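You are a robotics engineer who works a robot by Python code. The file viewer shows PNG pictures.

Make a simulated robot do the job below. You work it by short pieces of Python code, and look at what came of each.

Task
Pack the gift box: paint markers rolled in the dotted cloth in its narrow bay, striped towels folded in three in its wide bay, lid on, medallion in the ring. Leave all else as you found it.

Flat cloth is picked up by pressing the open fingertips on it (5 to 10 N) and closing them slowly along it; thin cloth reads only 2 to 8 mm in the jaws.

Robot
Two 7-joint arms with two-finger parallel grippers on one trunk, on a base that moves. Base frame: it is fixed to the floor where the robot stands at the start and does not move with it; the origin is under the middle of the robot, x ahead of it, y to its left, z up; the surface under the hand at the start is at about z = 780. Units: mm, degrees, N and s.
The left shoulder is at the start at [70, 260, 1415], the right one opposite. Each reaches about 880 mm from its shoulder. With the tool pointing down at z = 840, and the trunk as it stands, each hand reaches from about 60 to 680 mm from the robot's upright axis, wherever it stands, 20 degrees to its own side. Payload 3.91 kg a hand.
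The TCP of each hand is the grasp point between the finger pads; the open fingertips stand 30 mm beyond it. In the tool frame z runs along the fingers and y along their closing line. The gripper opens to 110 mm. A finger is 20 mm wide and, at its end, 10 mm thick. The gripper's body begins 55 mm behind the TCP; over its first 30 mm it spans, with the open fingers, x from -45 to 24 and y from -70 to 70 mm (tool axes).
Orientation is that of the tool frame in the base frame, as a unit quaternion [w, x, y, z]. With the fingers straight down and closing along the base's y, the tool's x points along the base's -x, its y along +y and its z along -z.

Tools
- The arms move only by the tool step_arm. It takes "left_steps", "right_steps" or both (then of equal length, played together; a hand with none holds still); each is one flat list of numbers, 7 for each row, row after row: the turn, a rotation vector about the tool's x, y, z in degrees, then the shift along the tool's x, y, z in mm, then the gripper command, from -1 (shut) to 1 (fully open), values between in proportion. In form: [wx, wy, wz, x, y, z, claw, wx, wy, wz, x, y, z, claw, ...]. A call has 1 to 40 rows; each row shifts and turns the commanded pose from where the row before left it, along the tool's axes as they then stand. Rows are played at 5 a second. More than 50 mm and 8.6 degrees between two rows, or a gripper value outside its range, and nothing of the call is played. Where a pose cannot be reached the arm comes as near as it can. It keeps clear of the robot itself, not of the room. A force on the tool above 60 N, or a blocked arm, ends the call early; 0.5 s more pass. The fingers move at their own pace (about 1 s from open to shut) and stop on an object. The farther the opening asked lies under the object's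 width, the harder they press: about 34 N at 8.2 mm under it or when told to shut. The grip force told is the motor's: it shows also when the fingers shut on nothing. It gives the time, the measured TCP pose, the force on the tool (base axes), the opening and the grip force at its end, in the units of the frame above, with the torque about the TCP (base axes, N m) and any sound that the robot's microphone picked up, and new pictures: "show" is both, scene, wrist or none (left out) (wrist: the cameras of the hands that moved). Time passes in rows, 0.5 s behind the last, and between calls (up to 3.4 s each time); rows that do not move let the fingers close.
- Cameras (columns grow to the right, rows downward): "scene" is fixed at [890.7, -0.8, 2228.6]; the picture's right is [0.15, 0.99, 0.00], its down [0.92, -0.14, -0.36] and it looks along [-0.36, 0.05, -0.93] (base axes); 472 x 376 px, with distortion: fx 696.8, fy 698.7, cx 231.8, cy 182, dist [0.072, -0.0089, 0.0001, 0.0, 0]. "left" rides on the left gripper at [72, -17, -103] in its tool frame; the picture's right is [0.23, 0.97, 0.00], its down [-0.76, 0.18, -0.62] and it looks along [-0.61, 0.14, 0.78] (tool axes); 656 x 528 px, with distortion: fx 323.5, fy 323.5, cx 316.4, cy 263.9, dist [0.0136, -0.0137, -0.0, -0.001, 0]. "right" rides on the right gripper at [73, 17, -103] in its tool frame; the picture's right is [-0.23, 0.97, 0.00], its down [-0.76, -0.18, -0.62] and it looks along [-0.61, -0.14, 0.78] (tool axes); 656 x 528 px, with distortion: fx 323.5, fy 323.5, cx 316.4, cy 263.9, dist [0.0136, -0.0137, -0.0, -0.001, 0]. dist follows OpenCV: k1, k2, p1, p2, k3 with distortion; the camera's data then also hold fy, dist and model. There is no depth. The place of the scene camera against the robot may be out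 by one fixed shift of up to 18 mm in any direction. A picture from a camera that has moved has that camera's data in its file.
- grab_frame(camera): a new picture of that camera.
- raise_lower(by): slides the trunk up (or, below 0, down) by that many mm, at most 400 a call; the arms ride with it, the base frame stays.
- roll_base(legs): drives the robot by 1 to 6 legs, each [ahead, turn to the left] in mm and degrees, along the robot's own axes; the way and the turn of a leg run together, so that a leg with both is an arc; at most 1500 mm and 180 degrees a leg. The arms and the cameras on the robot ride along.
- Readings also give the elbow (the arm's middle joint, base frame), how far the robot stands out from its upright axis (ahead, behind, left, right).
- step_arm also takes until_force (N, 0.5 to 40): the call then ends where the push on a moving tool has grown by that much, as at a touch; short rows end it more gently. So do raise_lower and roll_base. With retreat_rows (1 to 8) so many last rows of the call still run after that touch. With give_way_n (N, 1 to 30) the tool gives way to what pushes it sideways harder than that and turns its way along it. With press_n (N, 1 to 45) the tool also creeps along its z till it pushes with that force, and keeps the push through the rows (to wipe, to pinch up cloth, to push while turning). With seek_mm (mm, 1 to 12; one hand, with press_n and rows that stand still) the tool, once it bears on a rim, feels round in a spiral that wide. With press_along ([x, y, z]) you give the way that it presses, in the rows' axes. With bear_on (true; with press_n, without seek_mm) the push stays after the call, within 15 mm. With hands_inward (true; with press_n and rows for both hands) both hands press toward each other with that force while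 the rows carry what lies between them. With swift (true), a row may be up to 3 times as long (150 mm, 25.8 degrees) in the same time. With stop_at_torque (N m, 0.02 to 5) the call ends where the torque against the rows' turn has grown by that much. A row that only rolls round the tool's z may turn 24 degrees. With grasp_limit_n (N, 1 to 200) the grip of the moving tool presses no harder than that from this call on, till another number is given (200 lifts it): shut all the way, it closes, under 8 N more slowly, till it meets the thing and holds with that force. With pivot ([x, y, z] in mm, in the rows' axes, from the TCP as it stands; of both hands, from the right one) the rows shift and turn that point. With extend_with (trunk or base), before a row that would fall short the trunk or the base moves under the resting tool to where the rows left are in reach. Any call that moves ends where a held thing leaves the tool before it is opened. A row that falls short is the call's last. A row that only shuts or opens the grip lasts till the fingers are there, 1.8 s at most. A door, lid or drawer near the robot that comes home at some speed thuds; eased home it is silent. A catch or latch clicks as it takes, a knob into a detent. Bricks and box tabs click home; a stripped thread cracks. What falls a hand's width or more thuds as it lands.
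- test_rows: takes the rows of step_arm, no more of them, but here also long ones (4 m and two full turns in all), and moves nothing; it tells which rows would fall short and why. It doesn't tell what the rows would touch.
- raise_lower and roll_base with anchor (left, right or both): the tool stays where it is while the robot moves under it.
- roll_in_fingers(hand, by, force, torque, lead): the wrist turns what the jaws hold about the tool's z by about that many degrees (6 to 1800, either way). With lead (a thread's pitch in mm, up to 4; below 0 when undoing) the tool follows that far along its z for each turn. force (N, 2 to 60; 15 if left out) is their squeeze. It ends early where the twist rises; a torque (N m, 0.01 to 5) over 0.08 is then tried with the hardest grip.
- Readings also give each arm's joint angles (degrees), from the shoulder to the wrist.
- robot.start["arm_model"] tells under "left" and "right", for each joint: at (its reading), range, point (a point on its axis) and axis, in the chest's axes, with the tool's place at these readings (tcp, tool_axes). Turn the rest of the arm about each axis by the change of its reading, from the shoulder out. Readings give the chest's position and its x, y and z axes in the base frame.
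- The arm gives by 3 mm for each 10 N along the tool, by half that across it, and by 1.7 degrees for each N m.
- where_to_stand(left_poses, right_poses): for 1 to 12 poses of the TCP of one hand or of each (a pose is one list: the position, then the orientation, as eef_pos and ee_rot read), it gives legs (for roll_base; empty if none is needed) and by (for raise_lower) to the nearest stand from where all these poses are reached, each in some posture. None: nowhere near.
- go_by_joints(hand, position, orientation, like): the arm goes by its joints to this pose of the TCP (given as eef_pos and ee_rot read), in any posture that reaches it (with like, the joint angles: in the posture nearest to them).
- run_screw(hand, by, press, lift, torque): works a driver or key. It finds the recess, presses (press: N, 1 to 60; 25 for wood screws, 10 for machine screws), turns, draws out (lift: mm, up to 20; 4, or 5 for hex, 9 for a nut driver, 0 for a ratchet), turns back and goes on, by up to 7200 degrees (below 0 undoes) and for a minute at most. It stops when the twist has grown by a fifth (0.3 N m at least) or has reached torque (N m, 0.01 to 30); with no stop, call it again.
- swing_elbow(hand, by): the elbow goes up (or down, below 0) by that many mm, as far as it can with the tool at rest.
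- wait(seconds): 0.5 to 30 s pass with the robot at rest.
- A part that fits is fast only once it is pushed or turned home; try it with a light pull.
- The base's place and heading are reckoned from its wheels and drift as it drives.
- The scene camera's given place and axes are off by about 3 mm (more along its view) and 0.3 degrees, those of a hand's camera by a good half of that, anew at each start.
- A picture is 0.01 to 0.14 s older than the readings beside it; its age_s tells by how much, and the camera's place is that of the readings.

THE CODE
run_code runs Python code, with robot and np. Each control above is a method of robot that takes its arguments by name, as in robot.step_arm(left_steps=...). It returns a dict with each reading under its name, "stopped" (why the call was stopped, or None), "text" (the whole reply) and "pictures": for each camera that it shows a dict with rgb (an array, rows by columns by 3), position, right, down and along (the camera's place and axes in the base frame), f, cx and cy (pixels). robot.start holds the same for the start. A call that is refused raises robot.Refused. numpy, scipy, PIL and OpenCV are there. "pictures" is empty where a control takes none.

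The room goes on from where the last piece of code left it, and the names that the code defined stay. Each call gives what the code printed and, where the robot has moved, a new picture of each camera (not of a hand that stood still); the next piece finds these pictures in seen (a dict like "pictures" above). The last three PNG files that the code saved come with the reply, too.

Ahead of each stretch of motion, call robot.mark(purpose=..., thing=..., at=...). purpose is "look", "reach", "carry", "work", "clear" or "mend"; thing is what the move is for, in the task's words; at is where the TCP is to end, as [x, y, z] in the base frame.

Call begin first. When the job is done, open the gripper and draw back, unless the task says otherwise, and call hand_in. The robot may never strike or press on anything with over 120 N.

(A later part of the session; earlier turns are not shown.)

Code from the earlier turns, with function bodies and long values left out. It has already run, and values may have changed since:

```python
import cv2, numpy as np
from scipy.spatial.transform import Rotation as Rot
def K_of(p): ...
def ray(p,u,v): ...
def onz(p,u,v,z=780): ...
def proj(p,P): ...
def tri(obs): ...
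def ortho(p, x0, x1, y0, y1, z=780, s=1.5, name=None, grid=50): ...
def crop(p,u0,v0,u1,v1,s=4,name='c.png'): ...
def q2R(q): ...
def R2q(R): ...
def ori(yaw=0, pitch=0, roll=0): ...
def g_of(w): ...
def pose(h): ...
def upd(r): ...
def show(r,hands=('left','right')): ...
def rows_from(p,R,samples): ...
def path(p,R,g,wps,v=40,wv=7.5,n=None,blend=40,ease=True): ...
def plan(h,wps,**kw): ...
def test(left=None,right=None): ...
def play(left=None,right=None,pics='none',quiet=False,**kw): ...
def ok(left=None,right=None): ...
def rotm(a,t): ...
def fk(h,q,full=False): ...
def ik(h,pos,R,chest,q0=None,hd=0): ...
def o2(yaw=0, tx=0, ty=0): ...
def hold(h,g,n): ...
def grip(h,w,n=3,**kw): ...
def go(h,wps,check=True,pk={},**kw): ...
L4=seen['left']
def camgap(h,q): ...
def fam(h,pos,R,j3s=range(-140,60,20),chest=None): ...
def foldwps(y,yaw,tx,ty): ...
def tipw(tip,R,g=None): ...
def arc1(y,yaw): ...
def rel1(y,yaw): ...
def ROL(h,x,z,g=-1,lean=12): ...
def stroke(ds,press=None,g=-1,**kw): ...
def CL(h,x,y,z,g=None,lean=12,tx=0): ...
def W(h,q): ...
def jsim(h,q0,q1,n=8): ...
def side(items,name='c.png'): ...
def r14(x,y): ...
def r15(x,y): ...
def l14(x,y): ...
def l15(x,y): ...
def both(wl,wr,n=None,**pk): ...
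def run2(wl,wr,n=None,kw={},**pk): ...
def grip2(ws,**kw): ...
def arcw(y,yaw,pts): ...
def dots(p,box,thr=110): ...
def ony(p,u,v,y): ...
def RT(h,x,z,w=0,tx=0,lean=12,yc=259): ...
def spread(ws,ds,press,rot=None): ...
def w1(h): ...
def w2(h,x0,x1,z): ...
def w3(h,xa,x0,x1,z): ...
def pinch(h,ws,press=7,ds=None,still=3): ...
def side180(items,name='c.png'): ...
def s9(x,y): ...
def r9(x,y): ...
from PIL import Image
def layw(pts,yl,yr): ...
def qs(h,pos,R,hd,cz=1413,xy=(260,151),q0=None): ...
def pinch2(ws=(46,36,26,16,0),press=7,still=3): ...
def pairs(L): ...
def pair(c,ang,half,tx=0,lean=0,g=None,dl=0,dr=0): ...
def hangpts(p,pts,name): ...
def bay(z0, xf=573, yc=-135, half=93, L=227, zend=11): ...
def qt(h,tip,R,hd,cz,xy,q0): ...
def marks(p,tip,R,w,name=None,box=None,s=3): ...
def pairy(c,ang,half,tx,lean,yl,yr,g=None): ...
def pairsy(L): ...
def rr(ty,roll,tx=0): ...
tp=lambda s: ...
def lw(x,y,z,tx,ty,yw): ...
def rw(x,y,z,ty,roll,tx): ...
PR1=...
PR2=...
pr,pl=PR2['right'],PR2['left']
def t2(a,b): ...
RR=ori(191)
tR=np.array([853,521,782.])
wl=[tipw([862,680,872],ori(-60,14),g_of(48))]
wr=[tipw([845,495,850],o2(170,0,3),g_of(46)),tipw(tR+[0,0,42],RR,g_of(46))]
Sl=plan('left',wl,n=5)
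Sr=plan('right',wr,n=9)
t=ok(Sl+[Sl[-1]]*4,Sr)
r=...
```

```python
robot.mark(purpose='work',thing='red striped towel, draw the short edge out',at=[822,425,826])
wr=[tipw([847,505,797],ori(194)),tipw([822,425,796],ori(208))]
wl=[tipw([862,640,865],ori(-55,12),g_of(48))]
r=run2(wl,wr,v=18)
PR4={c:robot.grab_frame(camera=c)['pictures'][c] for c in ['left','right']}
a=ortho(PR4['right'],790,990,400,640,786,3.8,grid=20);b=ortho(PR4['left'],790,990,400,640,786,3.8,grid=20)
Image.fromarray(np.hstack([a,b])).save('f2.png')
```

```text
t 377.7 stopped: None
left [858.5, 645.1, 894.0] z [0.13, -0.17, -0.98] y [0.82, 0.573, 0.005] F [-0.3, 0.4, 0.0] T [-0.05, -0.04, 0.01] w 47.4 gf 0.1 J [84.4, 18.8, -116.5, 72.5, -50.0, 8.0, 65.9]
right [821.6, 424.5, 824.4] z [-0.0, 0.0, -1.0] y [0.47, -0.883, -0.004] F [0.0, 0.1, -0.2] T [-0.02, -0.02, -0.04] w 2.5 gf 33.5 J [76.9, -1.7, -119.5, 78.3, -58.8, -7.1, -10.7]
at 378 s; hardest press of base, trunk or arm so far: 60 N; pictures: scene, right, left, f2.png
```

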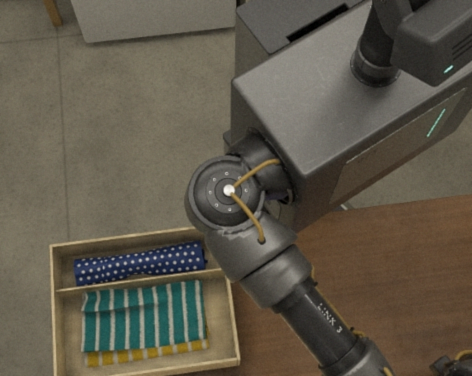

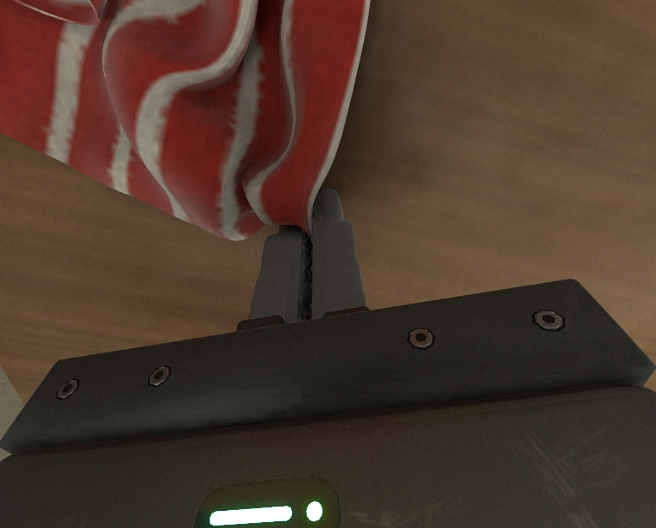

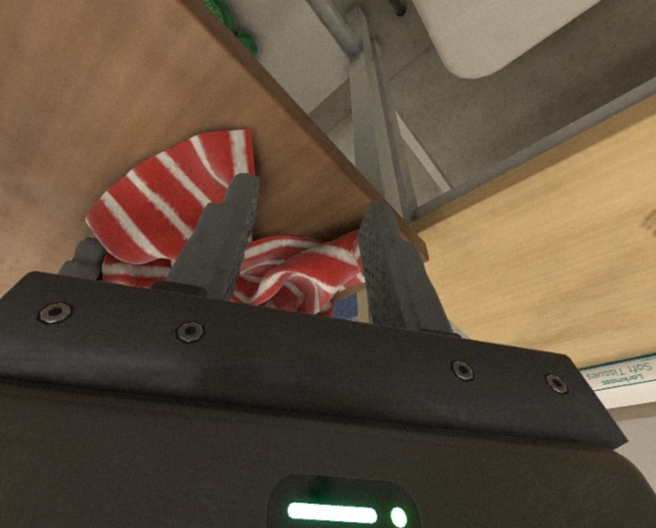

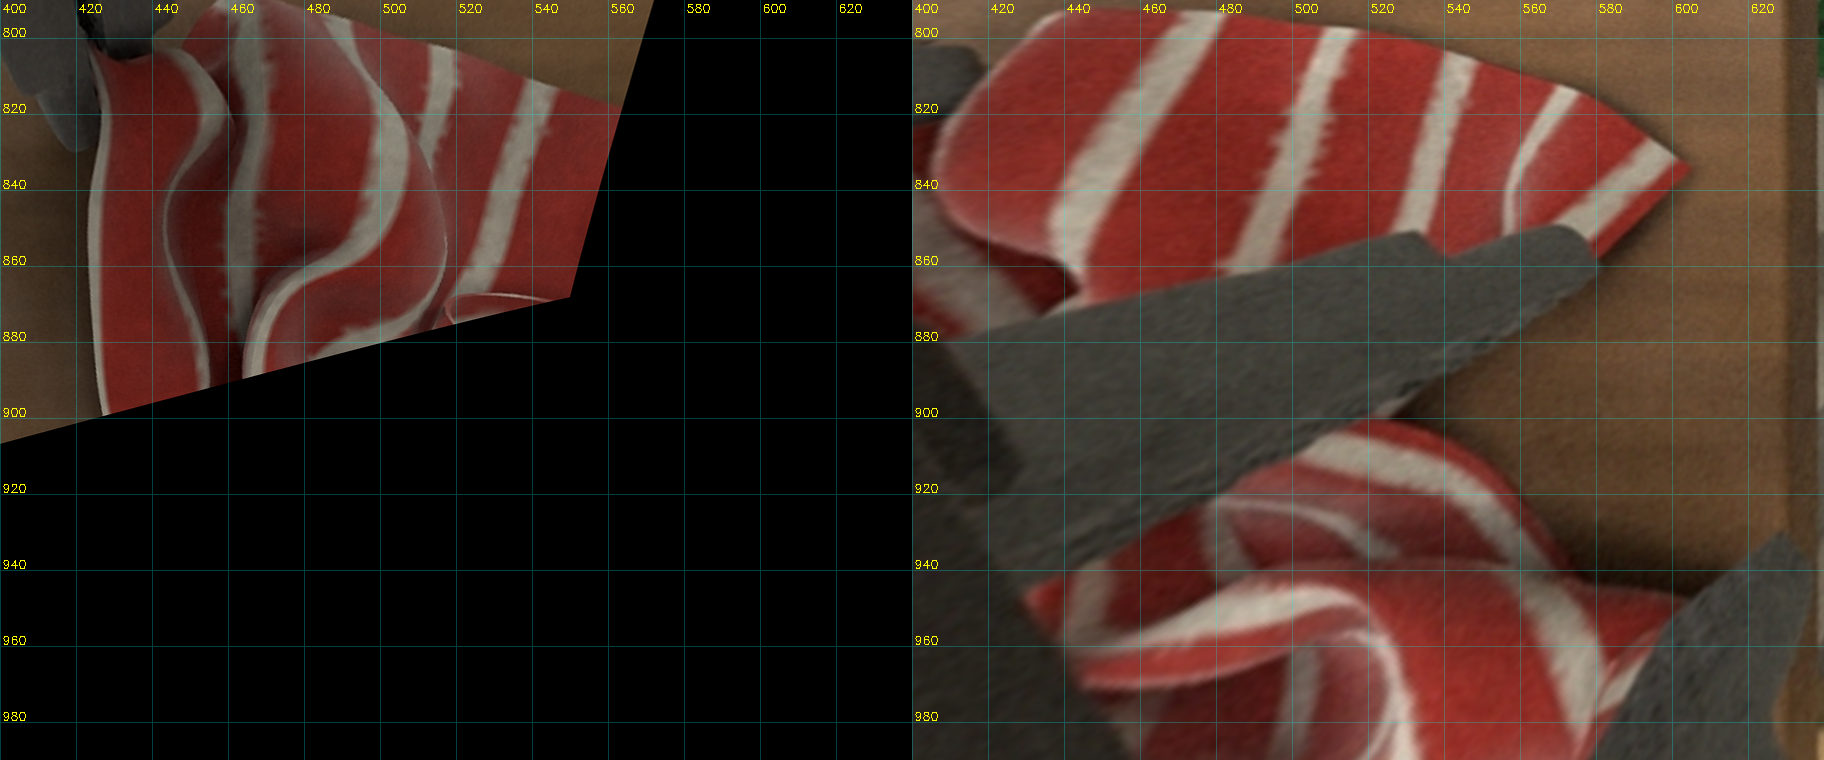

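```python
RL=ori(-86,10);tL=np.array([841,565,783.])
wl=[tipw(tL-RL.apply([0,0,38]),RL,g_of(44))]
print(ok(**both(wl+[tipw(tL,RL)],None)))
robot.mark(purpose='reach',thing='red striped towel, left corner',at=list(tipw(tL,RL)[0]))
r=run2(wl,None,n=6)
PR5=robot.grab_frame(camera='left')['pictures']['left']
marks(PR5,tL,RL,44,'f1.png',(150,30,490,330),4);
```

```text
every row is in reach
t 379.4 stopped: None
left [840.7, 576.3, 850.1] z [0.01, -0.17, -0.98] y [0.997, 0.071, -0.002] F [0.1, 0.3, 0.0] T [-0.04, 0.02, 0.01] w 44.4 gf 0.0 J [83.0, 8.8, -125.2, 71.1, -46.3, 11.5, 45.2]
at 379 s; hardest press of base, trunk or arm so far: 60 N; pictures: scene, left, f1.png
```

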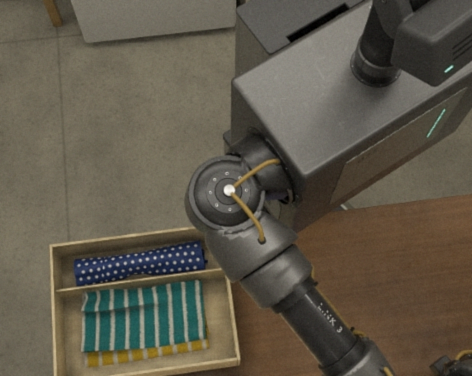

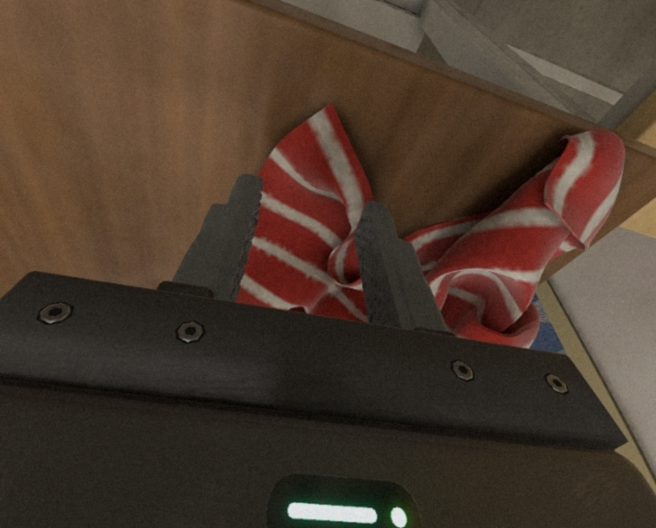

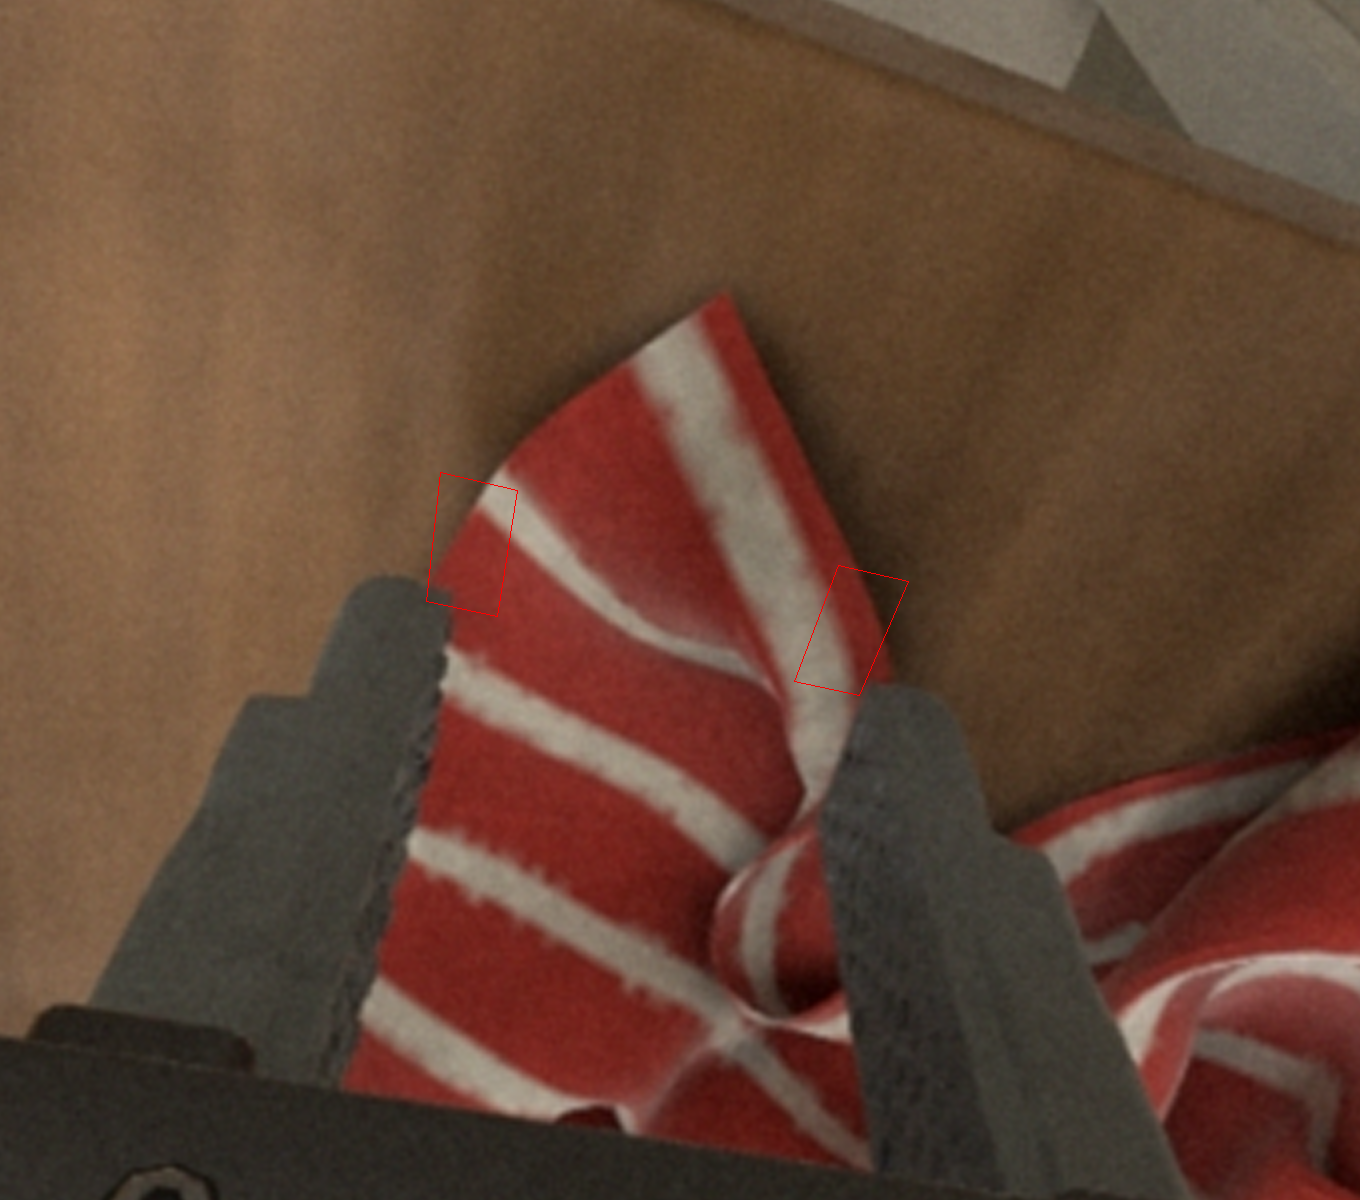

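```python
RL=ori(-86,6);tL=np.array([841,565,783.5])
r=run2([tipw(tL,RL,g_of(40))],None,v=18)
if r['stopped'] is None: r=pinch('left',[30,20,10,0],press=7,still=2)
print([k for k in r if 'reach' in k])
```

```text
t 380.6 stopped: None
left [840.4, 568.5, 813.5] z [0.01, -0.11, -0.99] y [0.998, 0.069, 0.002] F [-0.4, 0.1, 0.3] T [-0.01, -0.05, 0.02] w 40.7 gf 0.0 J [79.0, 4.8, -127.0, 66.1, -46.5, 8.4, 45.0]
t 383.1 stopped: None
left [841.1, 567.9, 812.9] z [0.01, -0.1, -0.99] y [0.997, 0.073, 0.006] F [0.0, 1.0, 7.4] T [-0.06, -0.03, 0.01] w 2.1 gf 33.2 J [78.8, 4.7, -126.9, 65.7, -46.5, 8.1, 45.0]
left_mean force [0.48, 0.57, 6.48]
right_mean force [0.09, 0.31, -0.06]
[]
at 383 s; hardest press of base, trunk or arm so far: 60 N; pictures: scene, left
```

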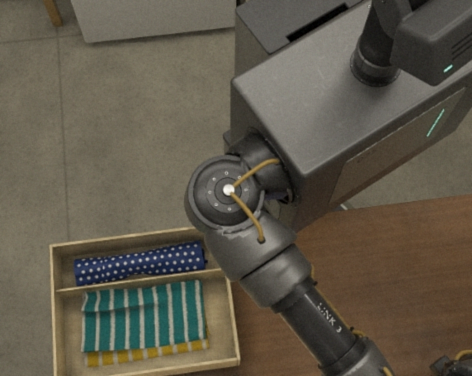

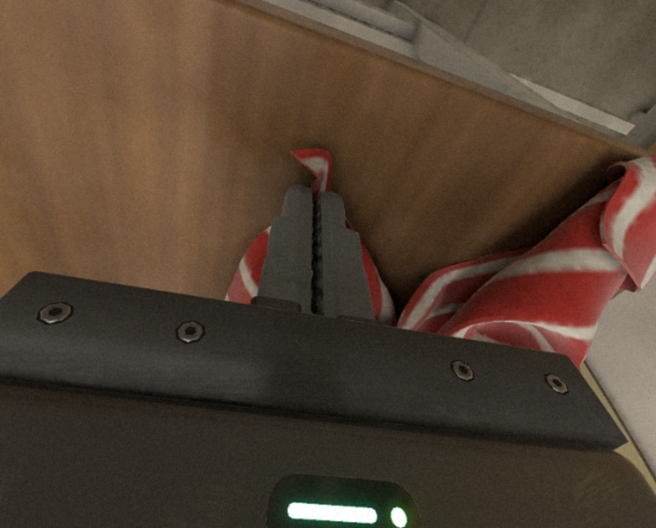

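```python
wl,wr=pairsy([([832,492,830],86,76,0,3,-80,210),([860,430,980],90,86,5,5,-65,212),([885,365,1170],90,90,12,6,-60,212)])
S=both(wl,wr,v=30);t=ok(**S);print(len(S['left']),t)
if 'every row' in t:
    robot.mark(purpose='carry',thing='red striped towel, lift by two corners',at=list(wl[-1][0]))
    r=play(**S)
```

```text
16 every row is in reach
t 386.8 stopped: None
left [880.6, 456.5, 1197.4] z [0.2, -0.12, -0.97] y [0.856, 0.504, 0.114] F [0.2, -7.1, 0.4] T [-0.35, -0.07, -0.08] w 2.1 gf 34.0 J [115.9, 3.8, -101.9, 89.8, -67.5, 18.7, 94.4]
right [879.7, 275.3, 1199.9] z [0.2, 0.1, -0.97] y [0.534, -0.846, 0.02] F [-1.3, 7.6, -2.0] T [0.12, -0.12, 0.12] w 2.5 gf 34.3 J [129.0, 27.6, -111.3, 128.3, -68.7, 12.4, 2.4]
at 387 s; hardest press of base, trunk or arm so far: 60 N; pictures: scene, right, left
```

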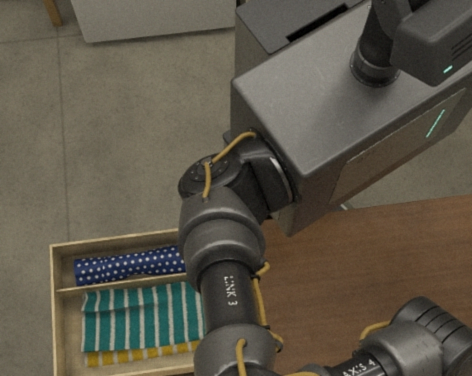

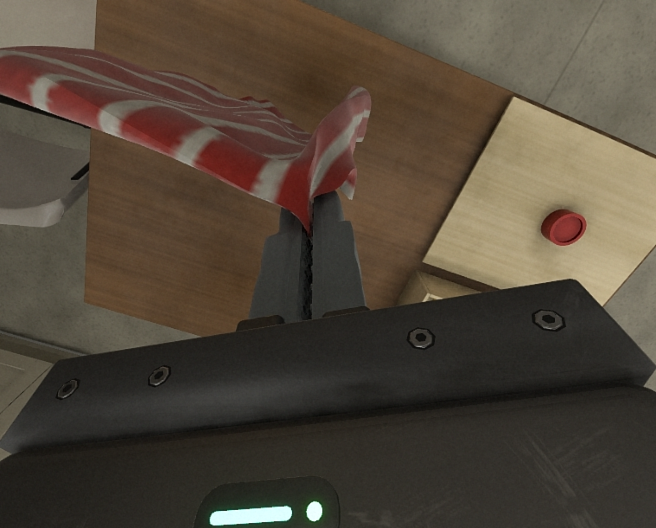

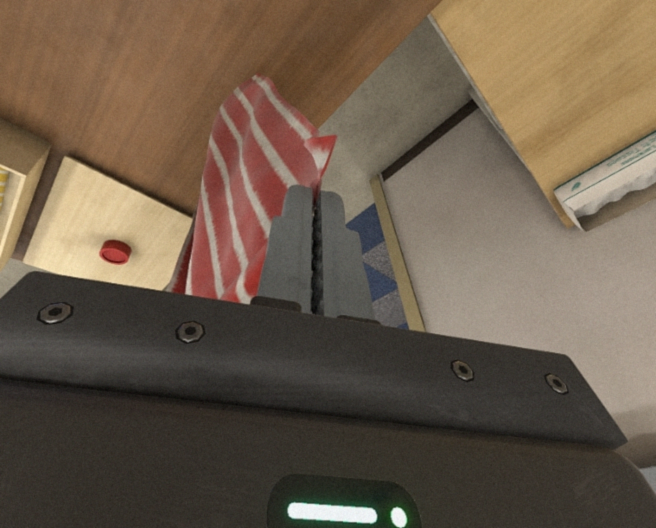

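```python
PR6={c:robot.grab_frame(camera=c)['pictures'][c] for c in ['left','right']}
side([(PR6['right'],0,20,400,260,3),(PR6['left'],150,50,360,310,3)],'f1.png')
print(proj(PR6['right'],[[885,240,830],[885,365,830],[885,490,830]]).round(),proj(PR6['left'],[[885,240,830],[885,365,830],[885,490,830]]).round())
```

```text
[[350. 153.]
 [266. 120.]
 [176.  86.]] [[200. 137.]
 [249.  67.]
 [318. -31.]]
at 392 s; hardest press of base, trunk or arm so far: 60 N; pictures: f1.png
```

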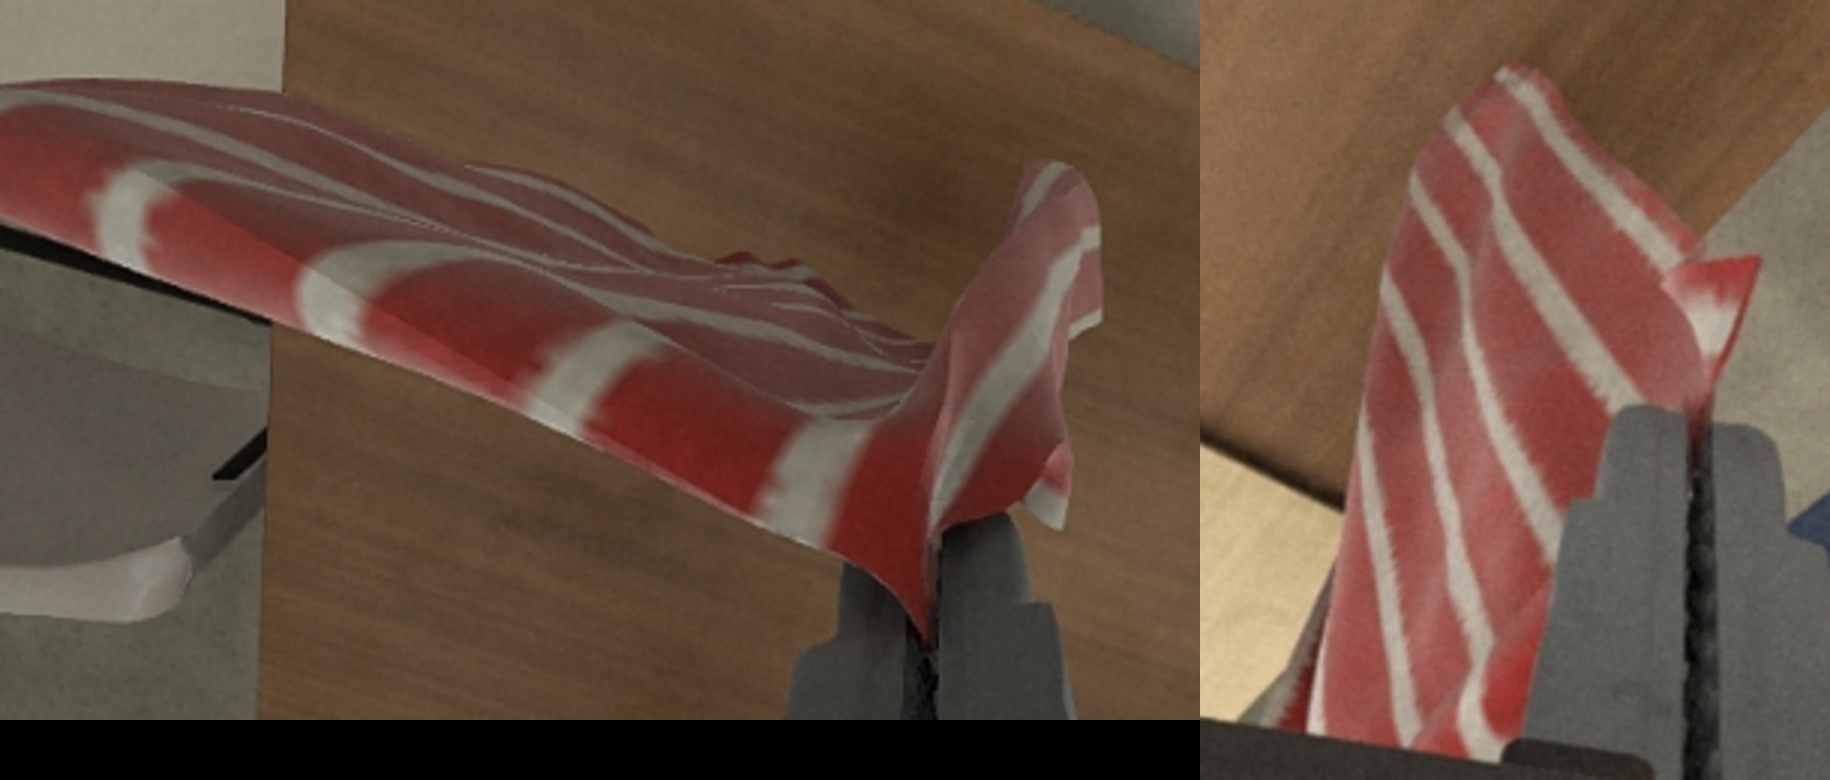

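```python
hf=85
L=[([915,338,1118],90,hf,15,5,-58,218),([885,366,1062],90,hf,8,5,-55,220),([795,384,968],90,hf,0,4,-52,222),([705,386,878],90,hf,-3,3,-48,224),([612,386,795],90,hf,-3,3,-46,225)]
wl,wr=pairsy(L)
S=both(wl,wr,v=26,blend=20);t=ok(**S);print(len(S['left']),t)
if 'every row' in t:
    robot.mark(purpose='work',thing='red striped towel, lay it flat',at=list(wl[-1][0]))
    r=play(**S)
    PR7={c:robot.grab_frame(camera=c)['pictures'][c] for c in ['scene','left','right']}
    a=ortho(PR7['right'],570,1030,220,560,782,2);b=ortho(PR7['left'],570,1030,220,560,782,2)
    Image.fromarray(np.hstack([a,b])).save('f2.png')
```

```text
22 every row is in reach
t 396.6 stopped: None
left [614.5, 477.7, 825.4] z [-0.05, -0.04, -1.0] y [0.717, 0.694, -0.066] F [-0.1, -4.1, 0.6] T [-0.18, -0.1, -0.02] w 2.1 gf 33.9 J [74.4, 10.3, -125.1, 115.5, -59.3, -26.2, 119.7]
right [616.6, 298.8, 823.9] z [-0.05, 0.05, -1.0] y [0.706, -0.704, -0.071] F [-0.6, 4.5, -0.8] T [0.03, -0.05, 0.02] w 2.5 gf 34.5 J [69.1, -4.0, -126.9, 119.7, -64.0, -36.5, 11.9]
at 397 s; hardest press of base, trunk or arm so far: 60 N; pictures: scene, right, left, f2.png
```

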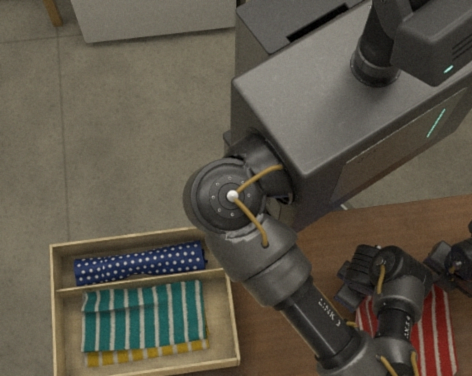

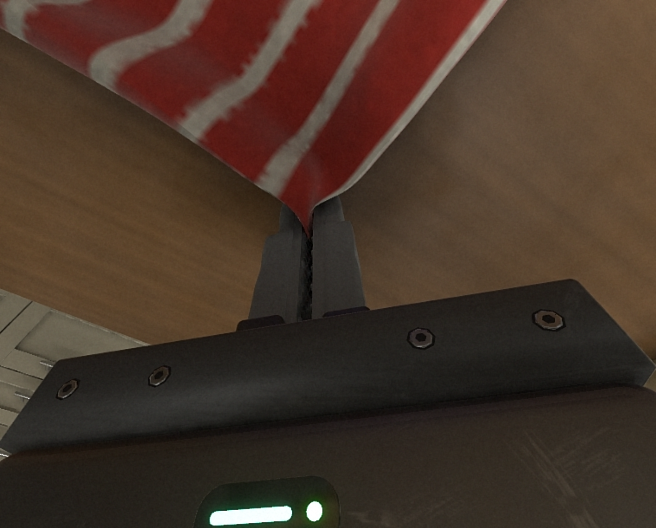

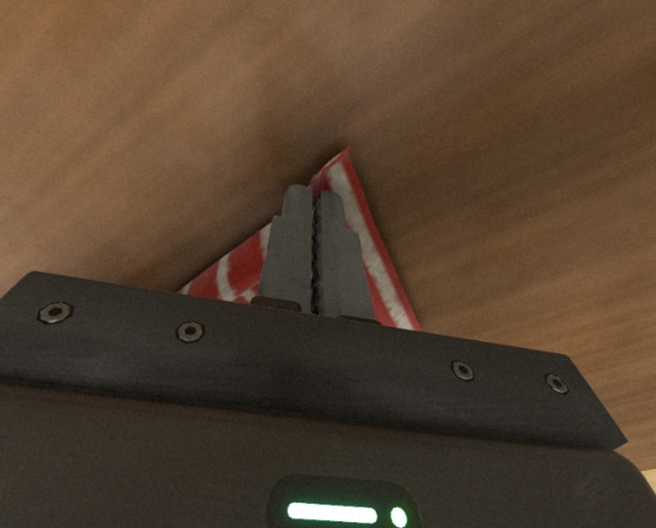

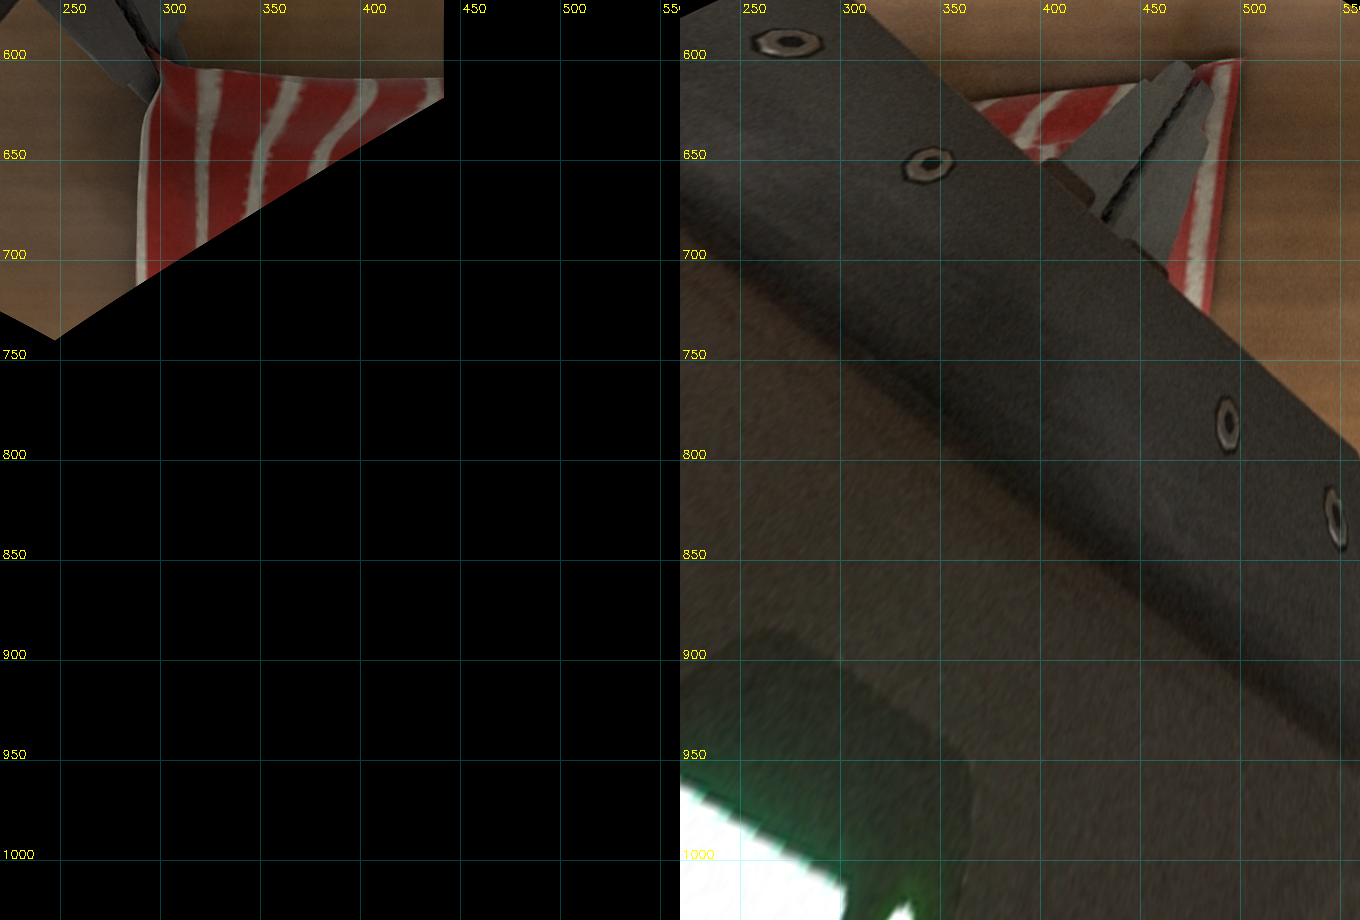

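```python
ortho(PR7['scene'],560,820,220,520,782,3,'f1.png');
pl_,Rl_=pose('left');pr_,Rr_=pose('right')
wa=pair([735,385,880],90,95,0,0,g_of(56))
Sl=[(pl_+[0,-1,-3],Rl_,g_of(16)),(pl_+[0,0,0],Rl_,g_of(36))];Sr=[(pr_+[0,1,-3],Rr_,g_of(16)),(pr_+[0,0,0],Rr_,g_of(36))]
Sl+=path(*Sl[-1],[(pl_+[3,0,45],Rl_,g_of(48)),wa[0]],v=30,n=19)
Sr+=path(*Sr[-1],[(pr_+[3,0,45],Rr_*Rot.from_euler('z',8,degrees=True),g_of(48)),tipw([680,290,872],o2(150),g_of(56)),wa[1]],v=30,n=19,wv=8)
m=np.array(rows_from(pr_,Rr_,Sr)).reshape(-1,7);print(np.linalg.norm(m[:,:3],axis=1).max())
print(ok(Sl,Sr))
```

```text
7.8872028112752055
every row is in reach
at 397 s; hardest press of base, trunk or arm so far: 60 N; pictures: scene, f1.png
```

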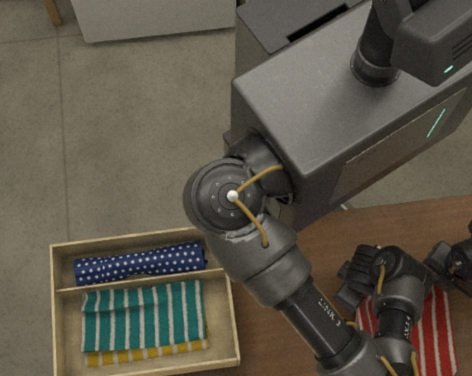

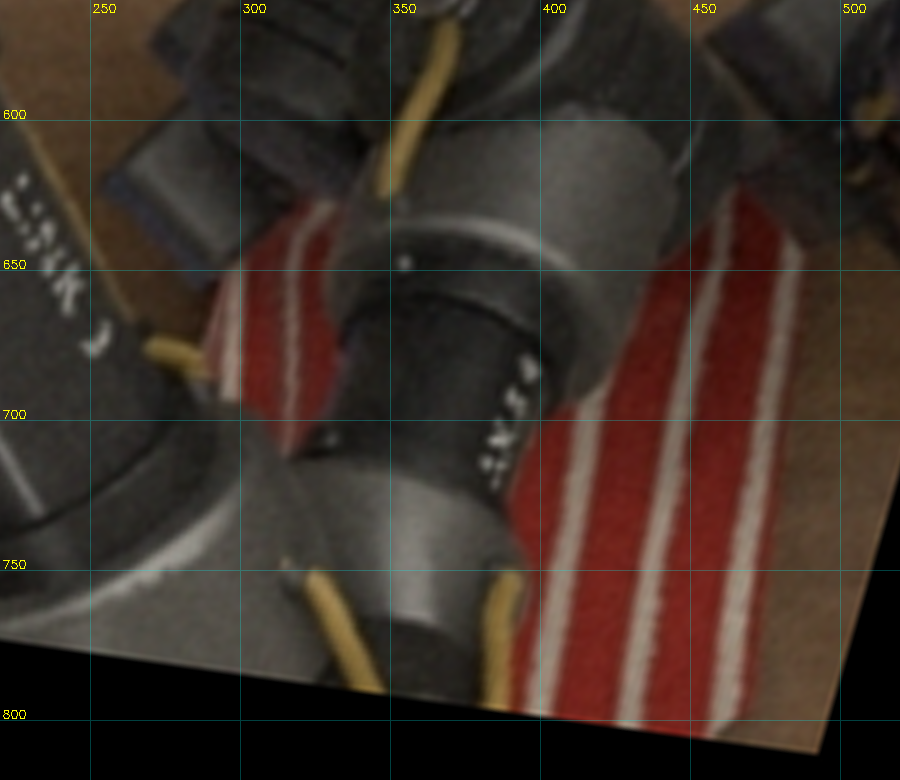

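```python
wl,wr=pairsy([([606,421,789],90,84,-3,3,-46,222)])
S=both(wl,wr,v=12);t=ok(**S);print(len(S['left']),t)
if 'every row' in t:
    r=play(**S)
    PR8={c:robot.grab_frame(camera=c)['pictures'][c] for c in ['scene','left','right']}
    ortho(PR8['scene'],560,820,220,520,782,3,'f1.png');
```

```text
5 every row is in reach
t 397.9 stopped: None
left [606.3, 508.4, 817.8] z [-0.05, -0.05, -1.0] y [0.717, 0.694, -0.067] F [0.3, -0.5, 0.6] T [-0.07, -0.01, -0.02] w 1.8 gf 33.9 J [73.9, 15.9, -126.1, 115.9, -56.8, -27.3, 113.6]
right [606.6, 334.6, 817.7] z [-0.05, 0.05, -1.0] y [0.662, -0.746, -0.07] F [-0.3, 0.4, -0.1] T [0.02, -0.05, -0.02] w 2.5 gf 34.1 J [68.1, -7.7, -124.6, 113.1, -64.5, -32.8, 13.3]
at 398 s; hardest press of base, trunk or arm so far: 60 N; pictures: scene, right, left, f1.png
```

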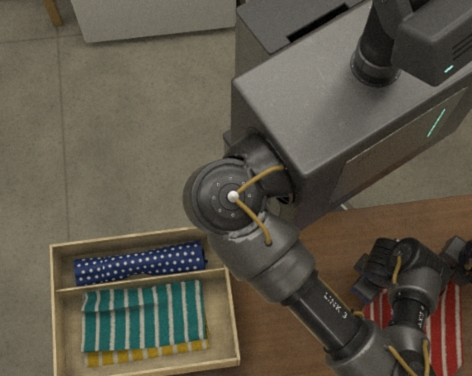

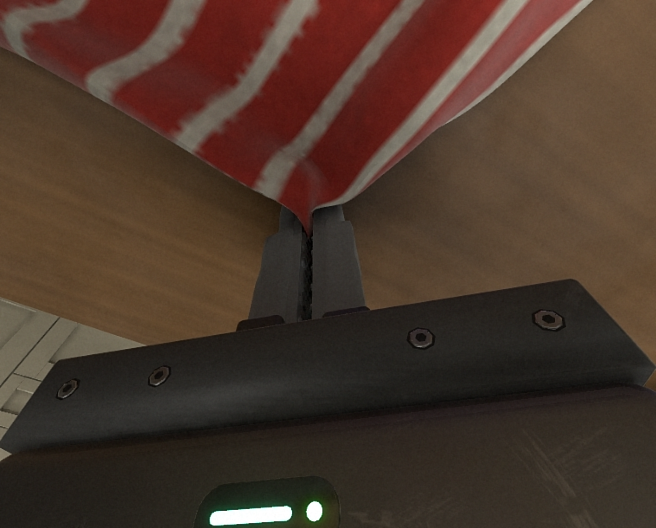

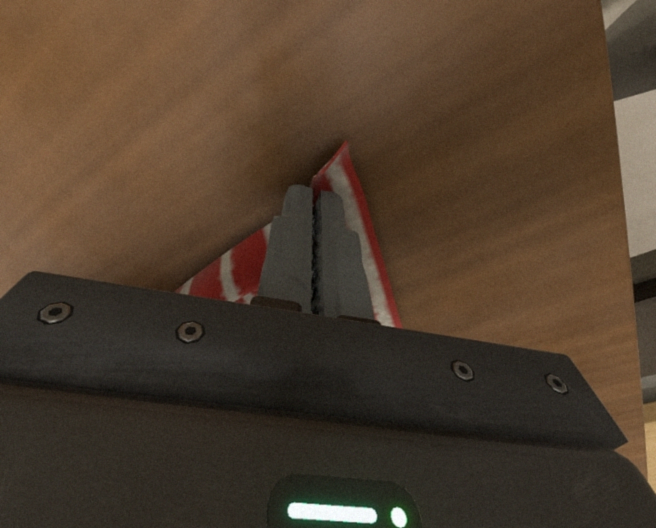

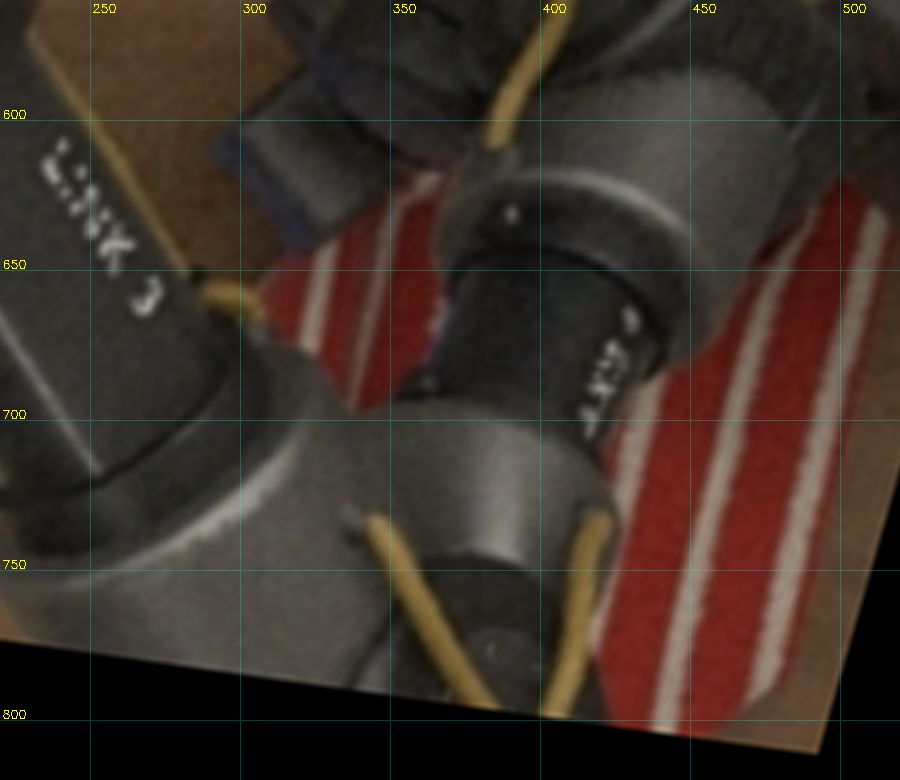

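```python
pl_,Rl_=pose('left');pr_,Rr_=pose('right')
wa=pair([745,393,885],80,95,0,0,g_of(56))
Sl=[(pl_+[0,0,0],Rl_,g_of(16)),(pl_+[0,1,2],Rl_,g_of(36))];Sr=[(pr_+[0,0,0],Rr_,g_of(16)),(pr_+[0,-1,2],Rr_,g_of(36))]
Sl+=path(*Sl[-1],[(pl_+[3,0,50],Rl_,g_of(48)),wa[0]],v=30,n=20)
Sr+=path(*Sr[-1],[(pr_+[3,0,50],Rr_*Rot.from_euler('z',8,degrees=True),g_of(48)),tipw([675,310,875],o2(148),g_of(56)),wa[1]],v=30,n=20,wv=8)
m=np.array(rows_from(pr_,Rr_,Sr)).reshape(-1,7);print(np.linalg.norm(m[:,:3],axis=1).max())
t=ok(Sl,Sr);print(t)
if 'every row' in t:
    robot.mark(purpose='reach',thing='red striped towel, third line',at=[720,480,812])
    r=play(Sl,Sr)
    PR9={c:robot.grab_frame(camera=c)['pictures'][c] for c in ['scene','left','right']}
    a=ortho(PR9['right'],560,1030,180,560,782,2);b=ortho(PR9['left'],560,1030,180,560,782,2)
    Image.fromarray(np.hstack([a,b])).save('f2.png')
```

```text
7.858493007394867
every row is in reach
t 403.3 stopped: None
left [762.3, 487.1, 914.4] z [-0.01, 0.0, -1.0] y [0.985, -0.172, -0.007] F [-0.4, 0.3, 0.1] T [-0.04, -0.04, 0.01] w 56.8 gf 0.0 J [90.7, 3.4, -121.2, 100.6, -59.4, -4.4, 60.0]
right [728.5, 299.7, 915.1] z [-0.01, -0.01, -1.0] y [-0.985, 0.173, 0.005] F [-0.2, 0.1, -0.2] T [-0.01, -0.04, 0.0] w 54.5 gf 0.0 J [83.9, 8.1, -115.9, 124.6, -70.7, -19.6, 150.4]
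at 403 s; hardest press of base, trunk or arm so far: 60 N; pictures: scene, right, left, f2.png
```

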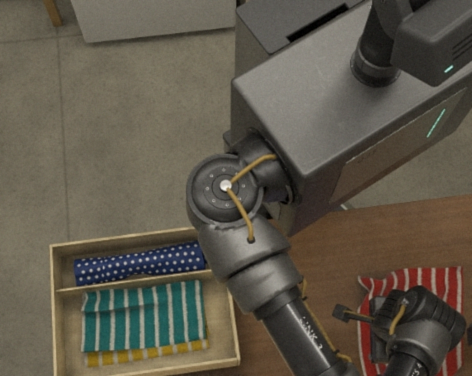

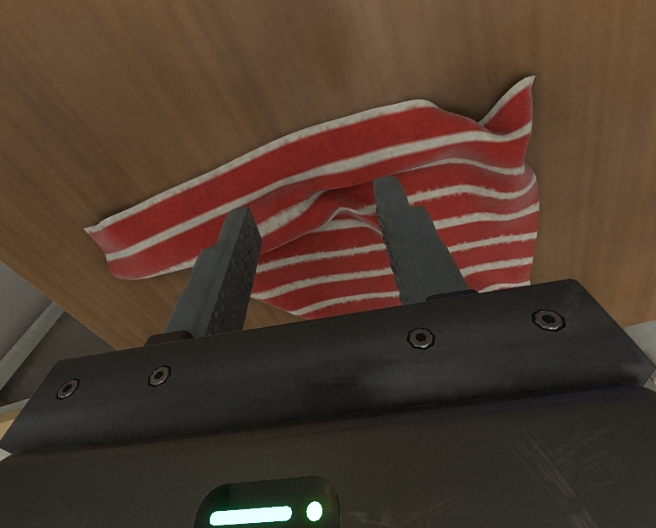

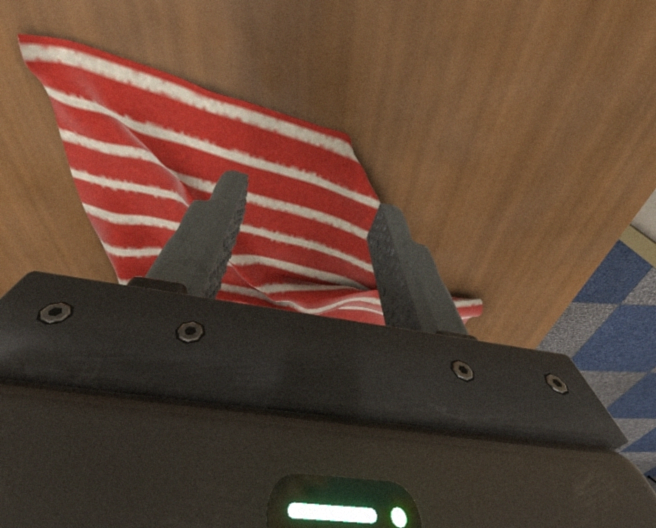

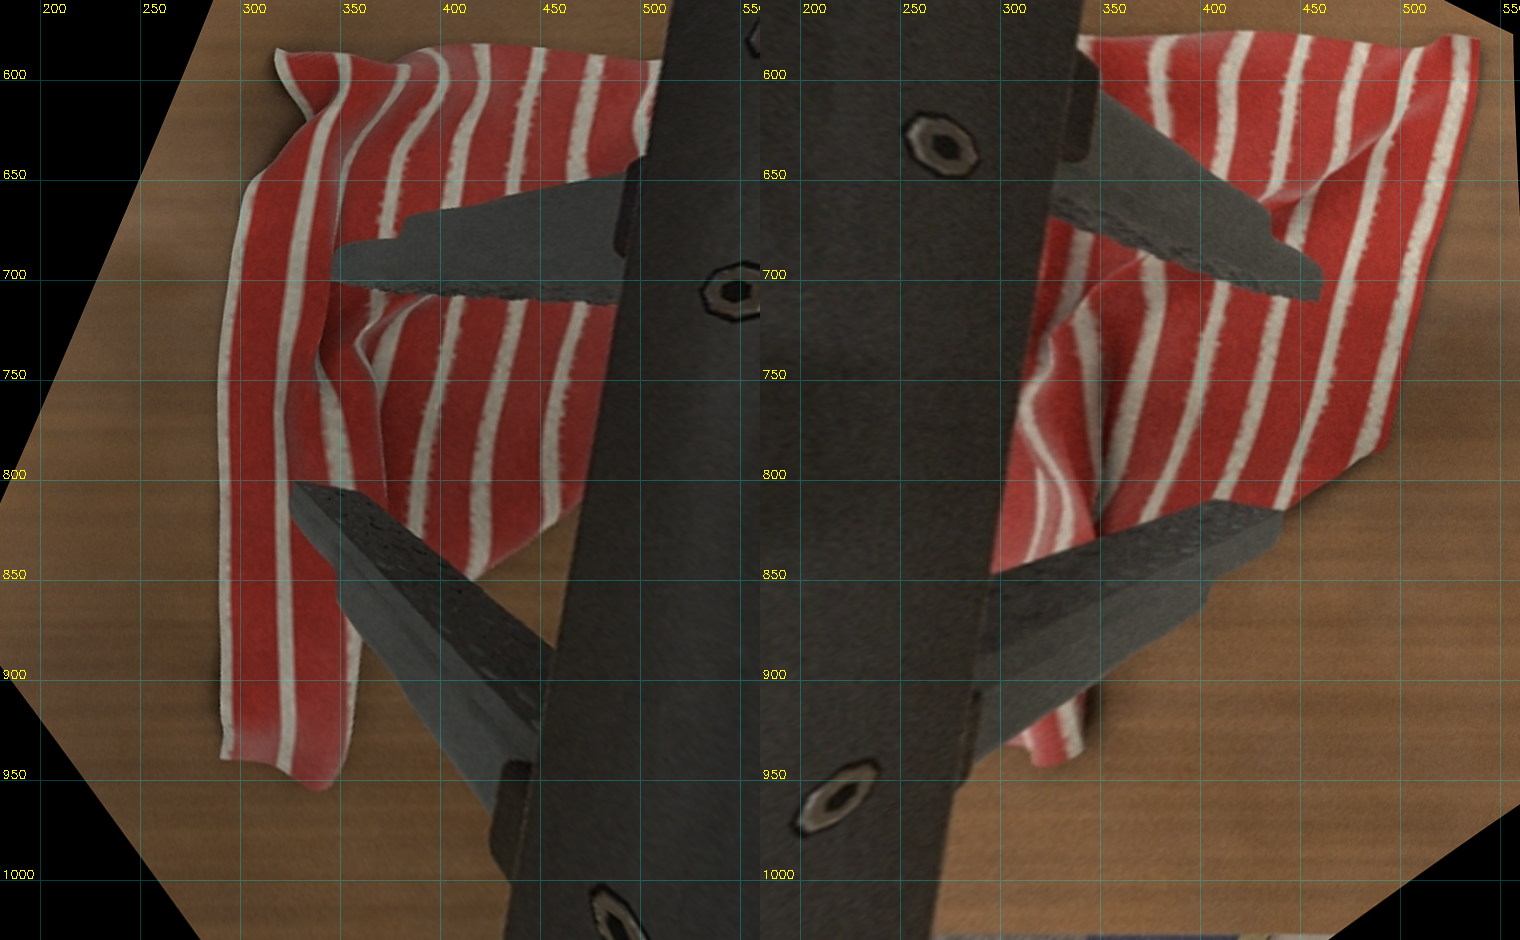

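```python
tL=np.array([693,487,783.5]);tR=np.array([690,321,783.5]);RL=o2(-101);RR=o2(83)
wl=[tipw(tL+[3,0,35],RL),tipw(tL,RL)];wr=[tipw(tR+[3,-2,40],RR),tipw(tR,RR)]
r=run2(wl,wr,v=25)
PR10={c:robot.grab_frame(camera=c)['pictures'][c] for c in ['left','right']}
```

```text
t 405.2 stopped: None
left [692.7, 486.2, 813.1] z [0.0, -0.0, -1.0] y [0.982, -0.189, 0.003] F [-0.2, 0.0, -0.1] T [0.0, -0.02, 0.01] w 56.8 gf 0.0 J [76.8, 6.2, -125.9, 101.8, -55.4, -20.2, 56.8]
right [690.4, 321.2, 813.7] z [0.0, 0.01, -1.0] y [-0.992, 0.124, -0.004] F [-0.2, 0.1, 0.1] T [-0.01, -0.04, 0.0] w 54.5 gf 0.0 J [70.6, 1.7, -122.3, 109.5, -64.7, -29.3, 139.7]
at 405 s; hardest press of base, trunk or arm so far: 60 N; pictures: scene, right, left
```

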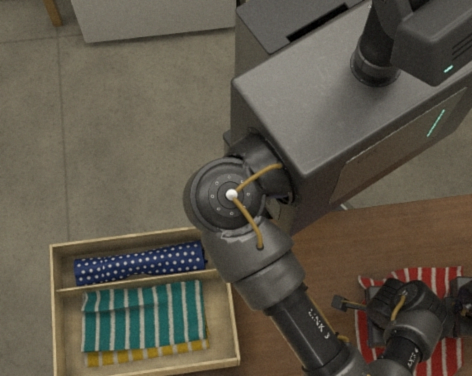

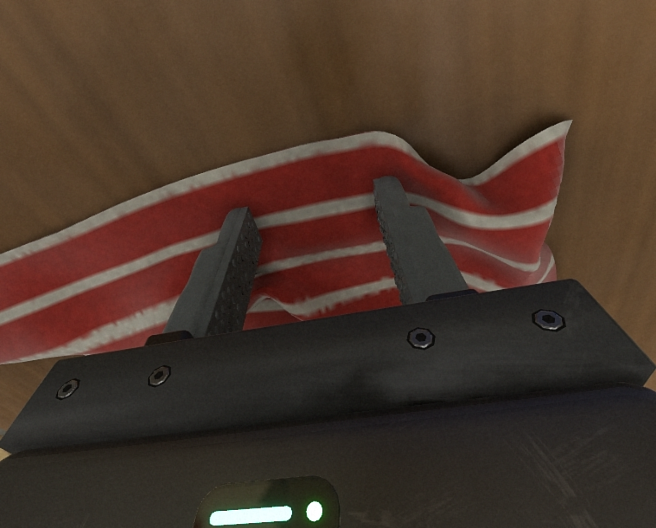

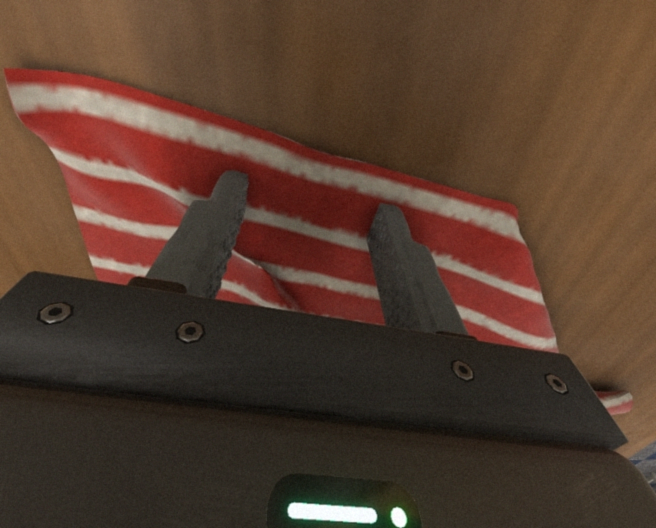

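```python
robot.mark(purpose='work',thing='red striped towel, pinch the third line',at=[693,487,811])
r=pinch2(ws=(44,32,20,0),press=7,still=3)
print([k for k in r if 'reach' in k])
```

```text
t 417.2 stopped: None
left [692.7, 486.2, 815.0] z [0.0, -0.01, -1.0] y [0.982, -0.189, 0.004] F [-0.7, 1.0, 6.9] T [-0.03, -0.09, 0.01] w 6.2 gf 15.3 J [76.7, 6.7, -125.3, 101.9, -55.6, -20.1, 56.5]
right [690.2, 321.6, 811.7] z [0.0, 0.0, -1.0] y [-0.993, 0.121, -0.003] F [1.0, -0.2, 9.5] T [-0.11, -0.01, 0.01] w 2.8 gf 5.9 J [70.2, 1.8, -122.0, 108.8, -64.8, -29.2, 139.0]
left_mean force [-0.72, 0.34, 7.25]
right_mean force [0.31, 0.16, 6.81]
[]
at 417 s; hardest press of base, trunk or arm so far: 60 N; pictures: scene, right, left
```

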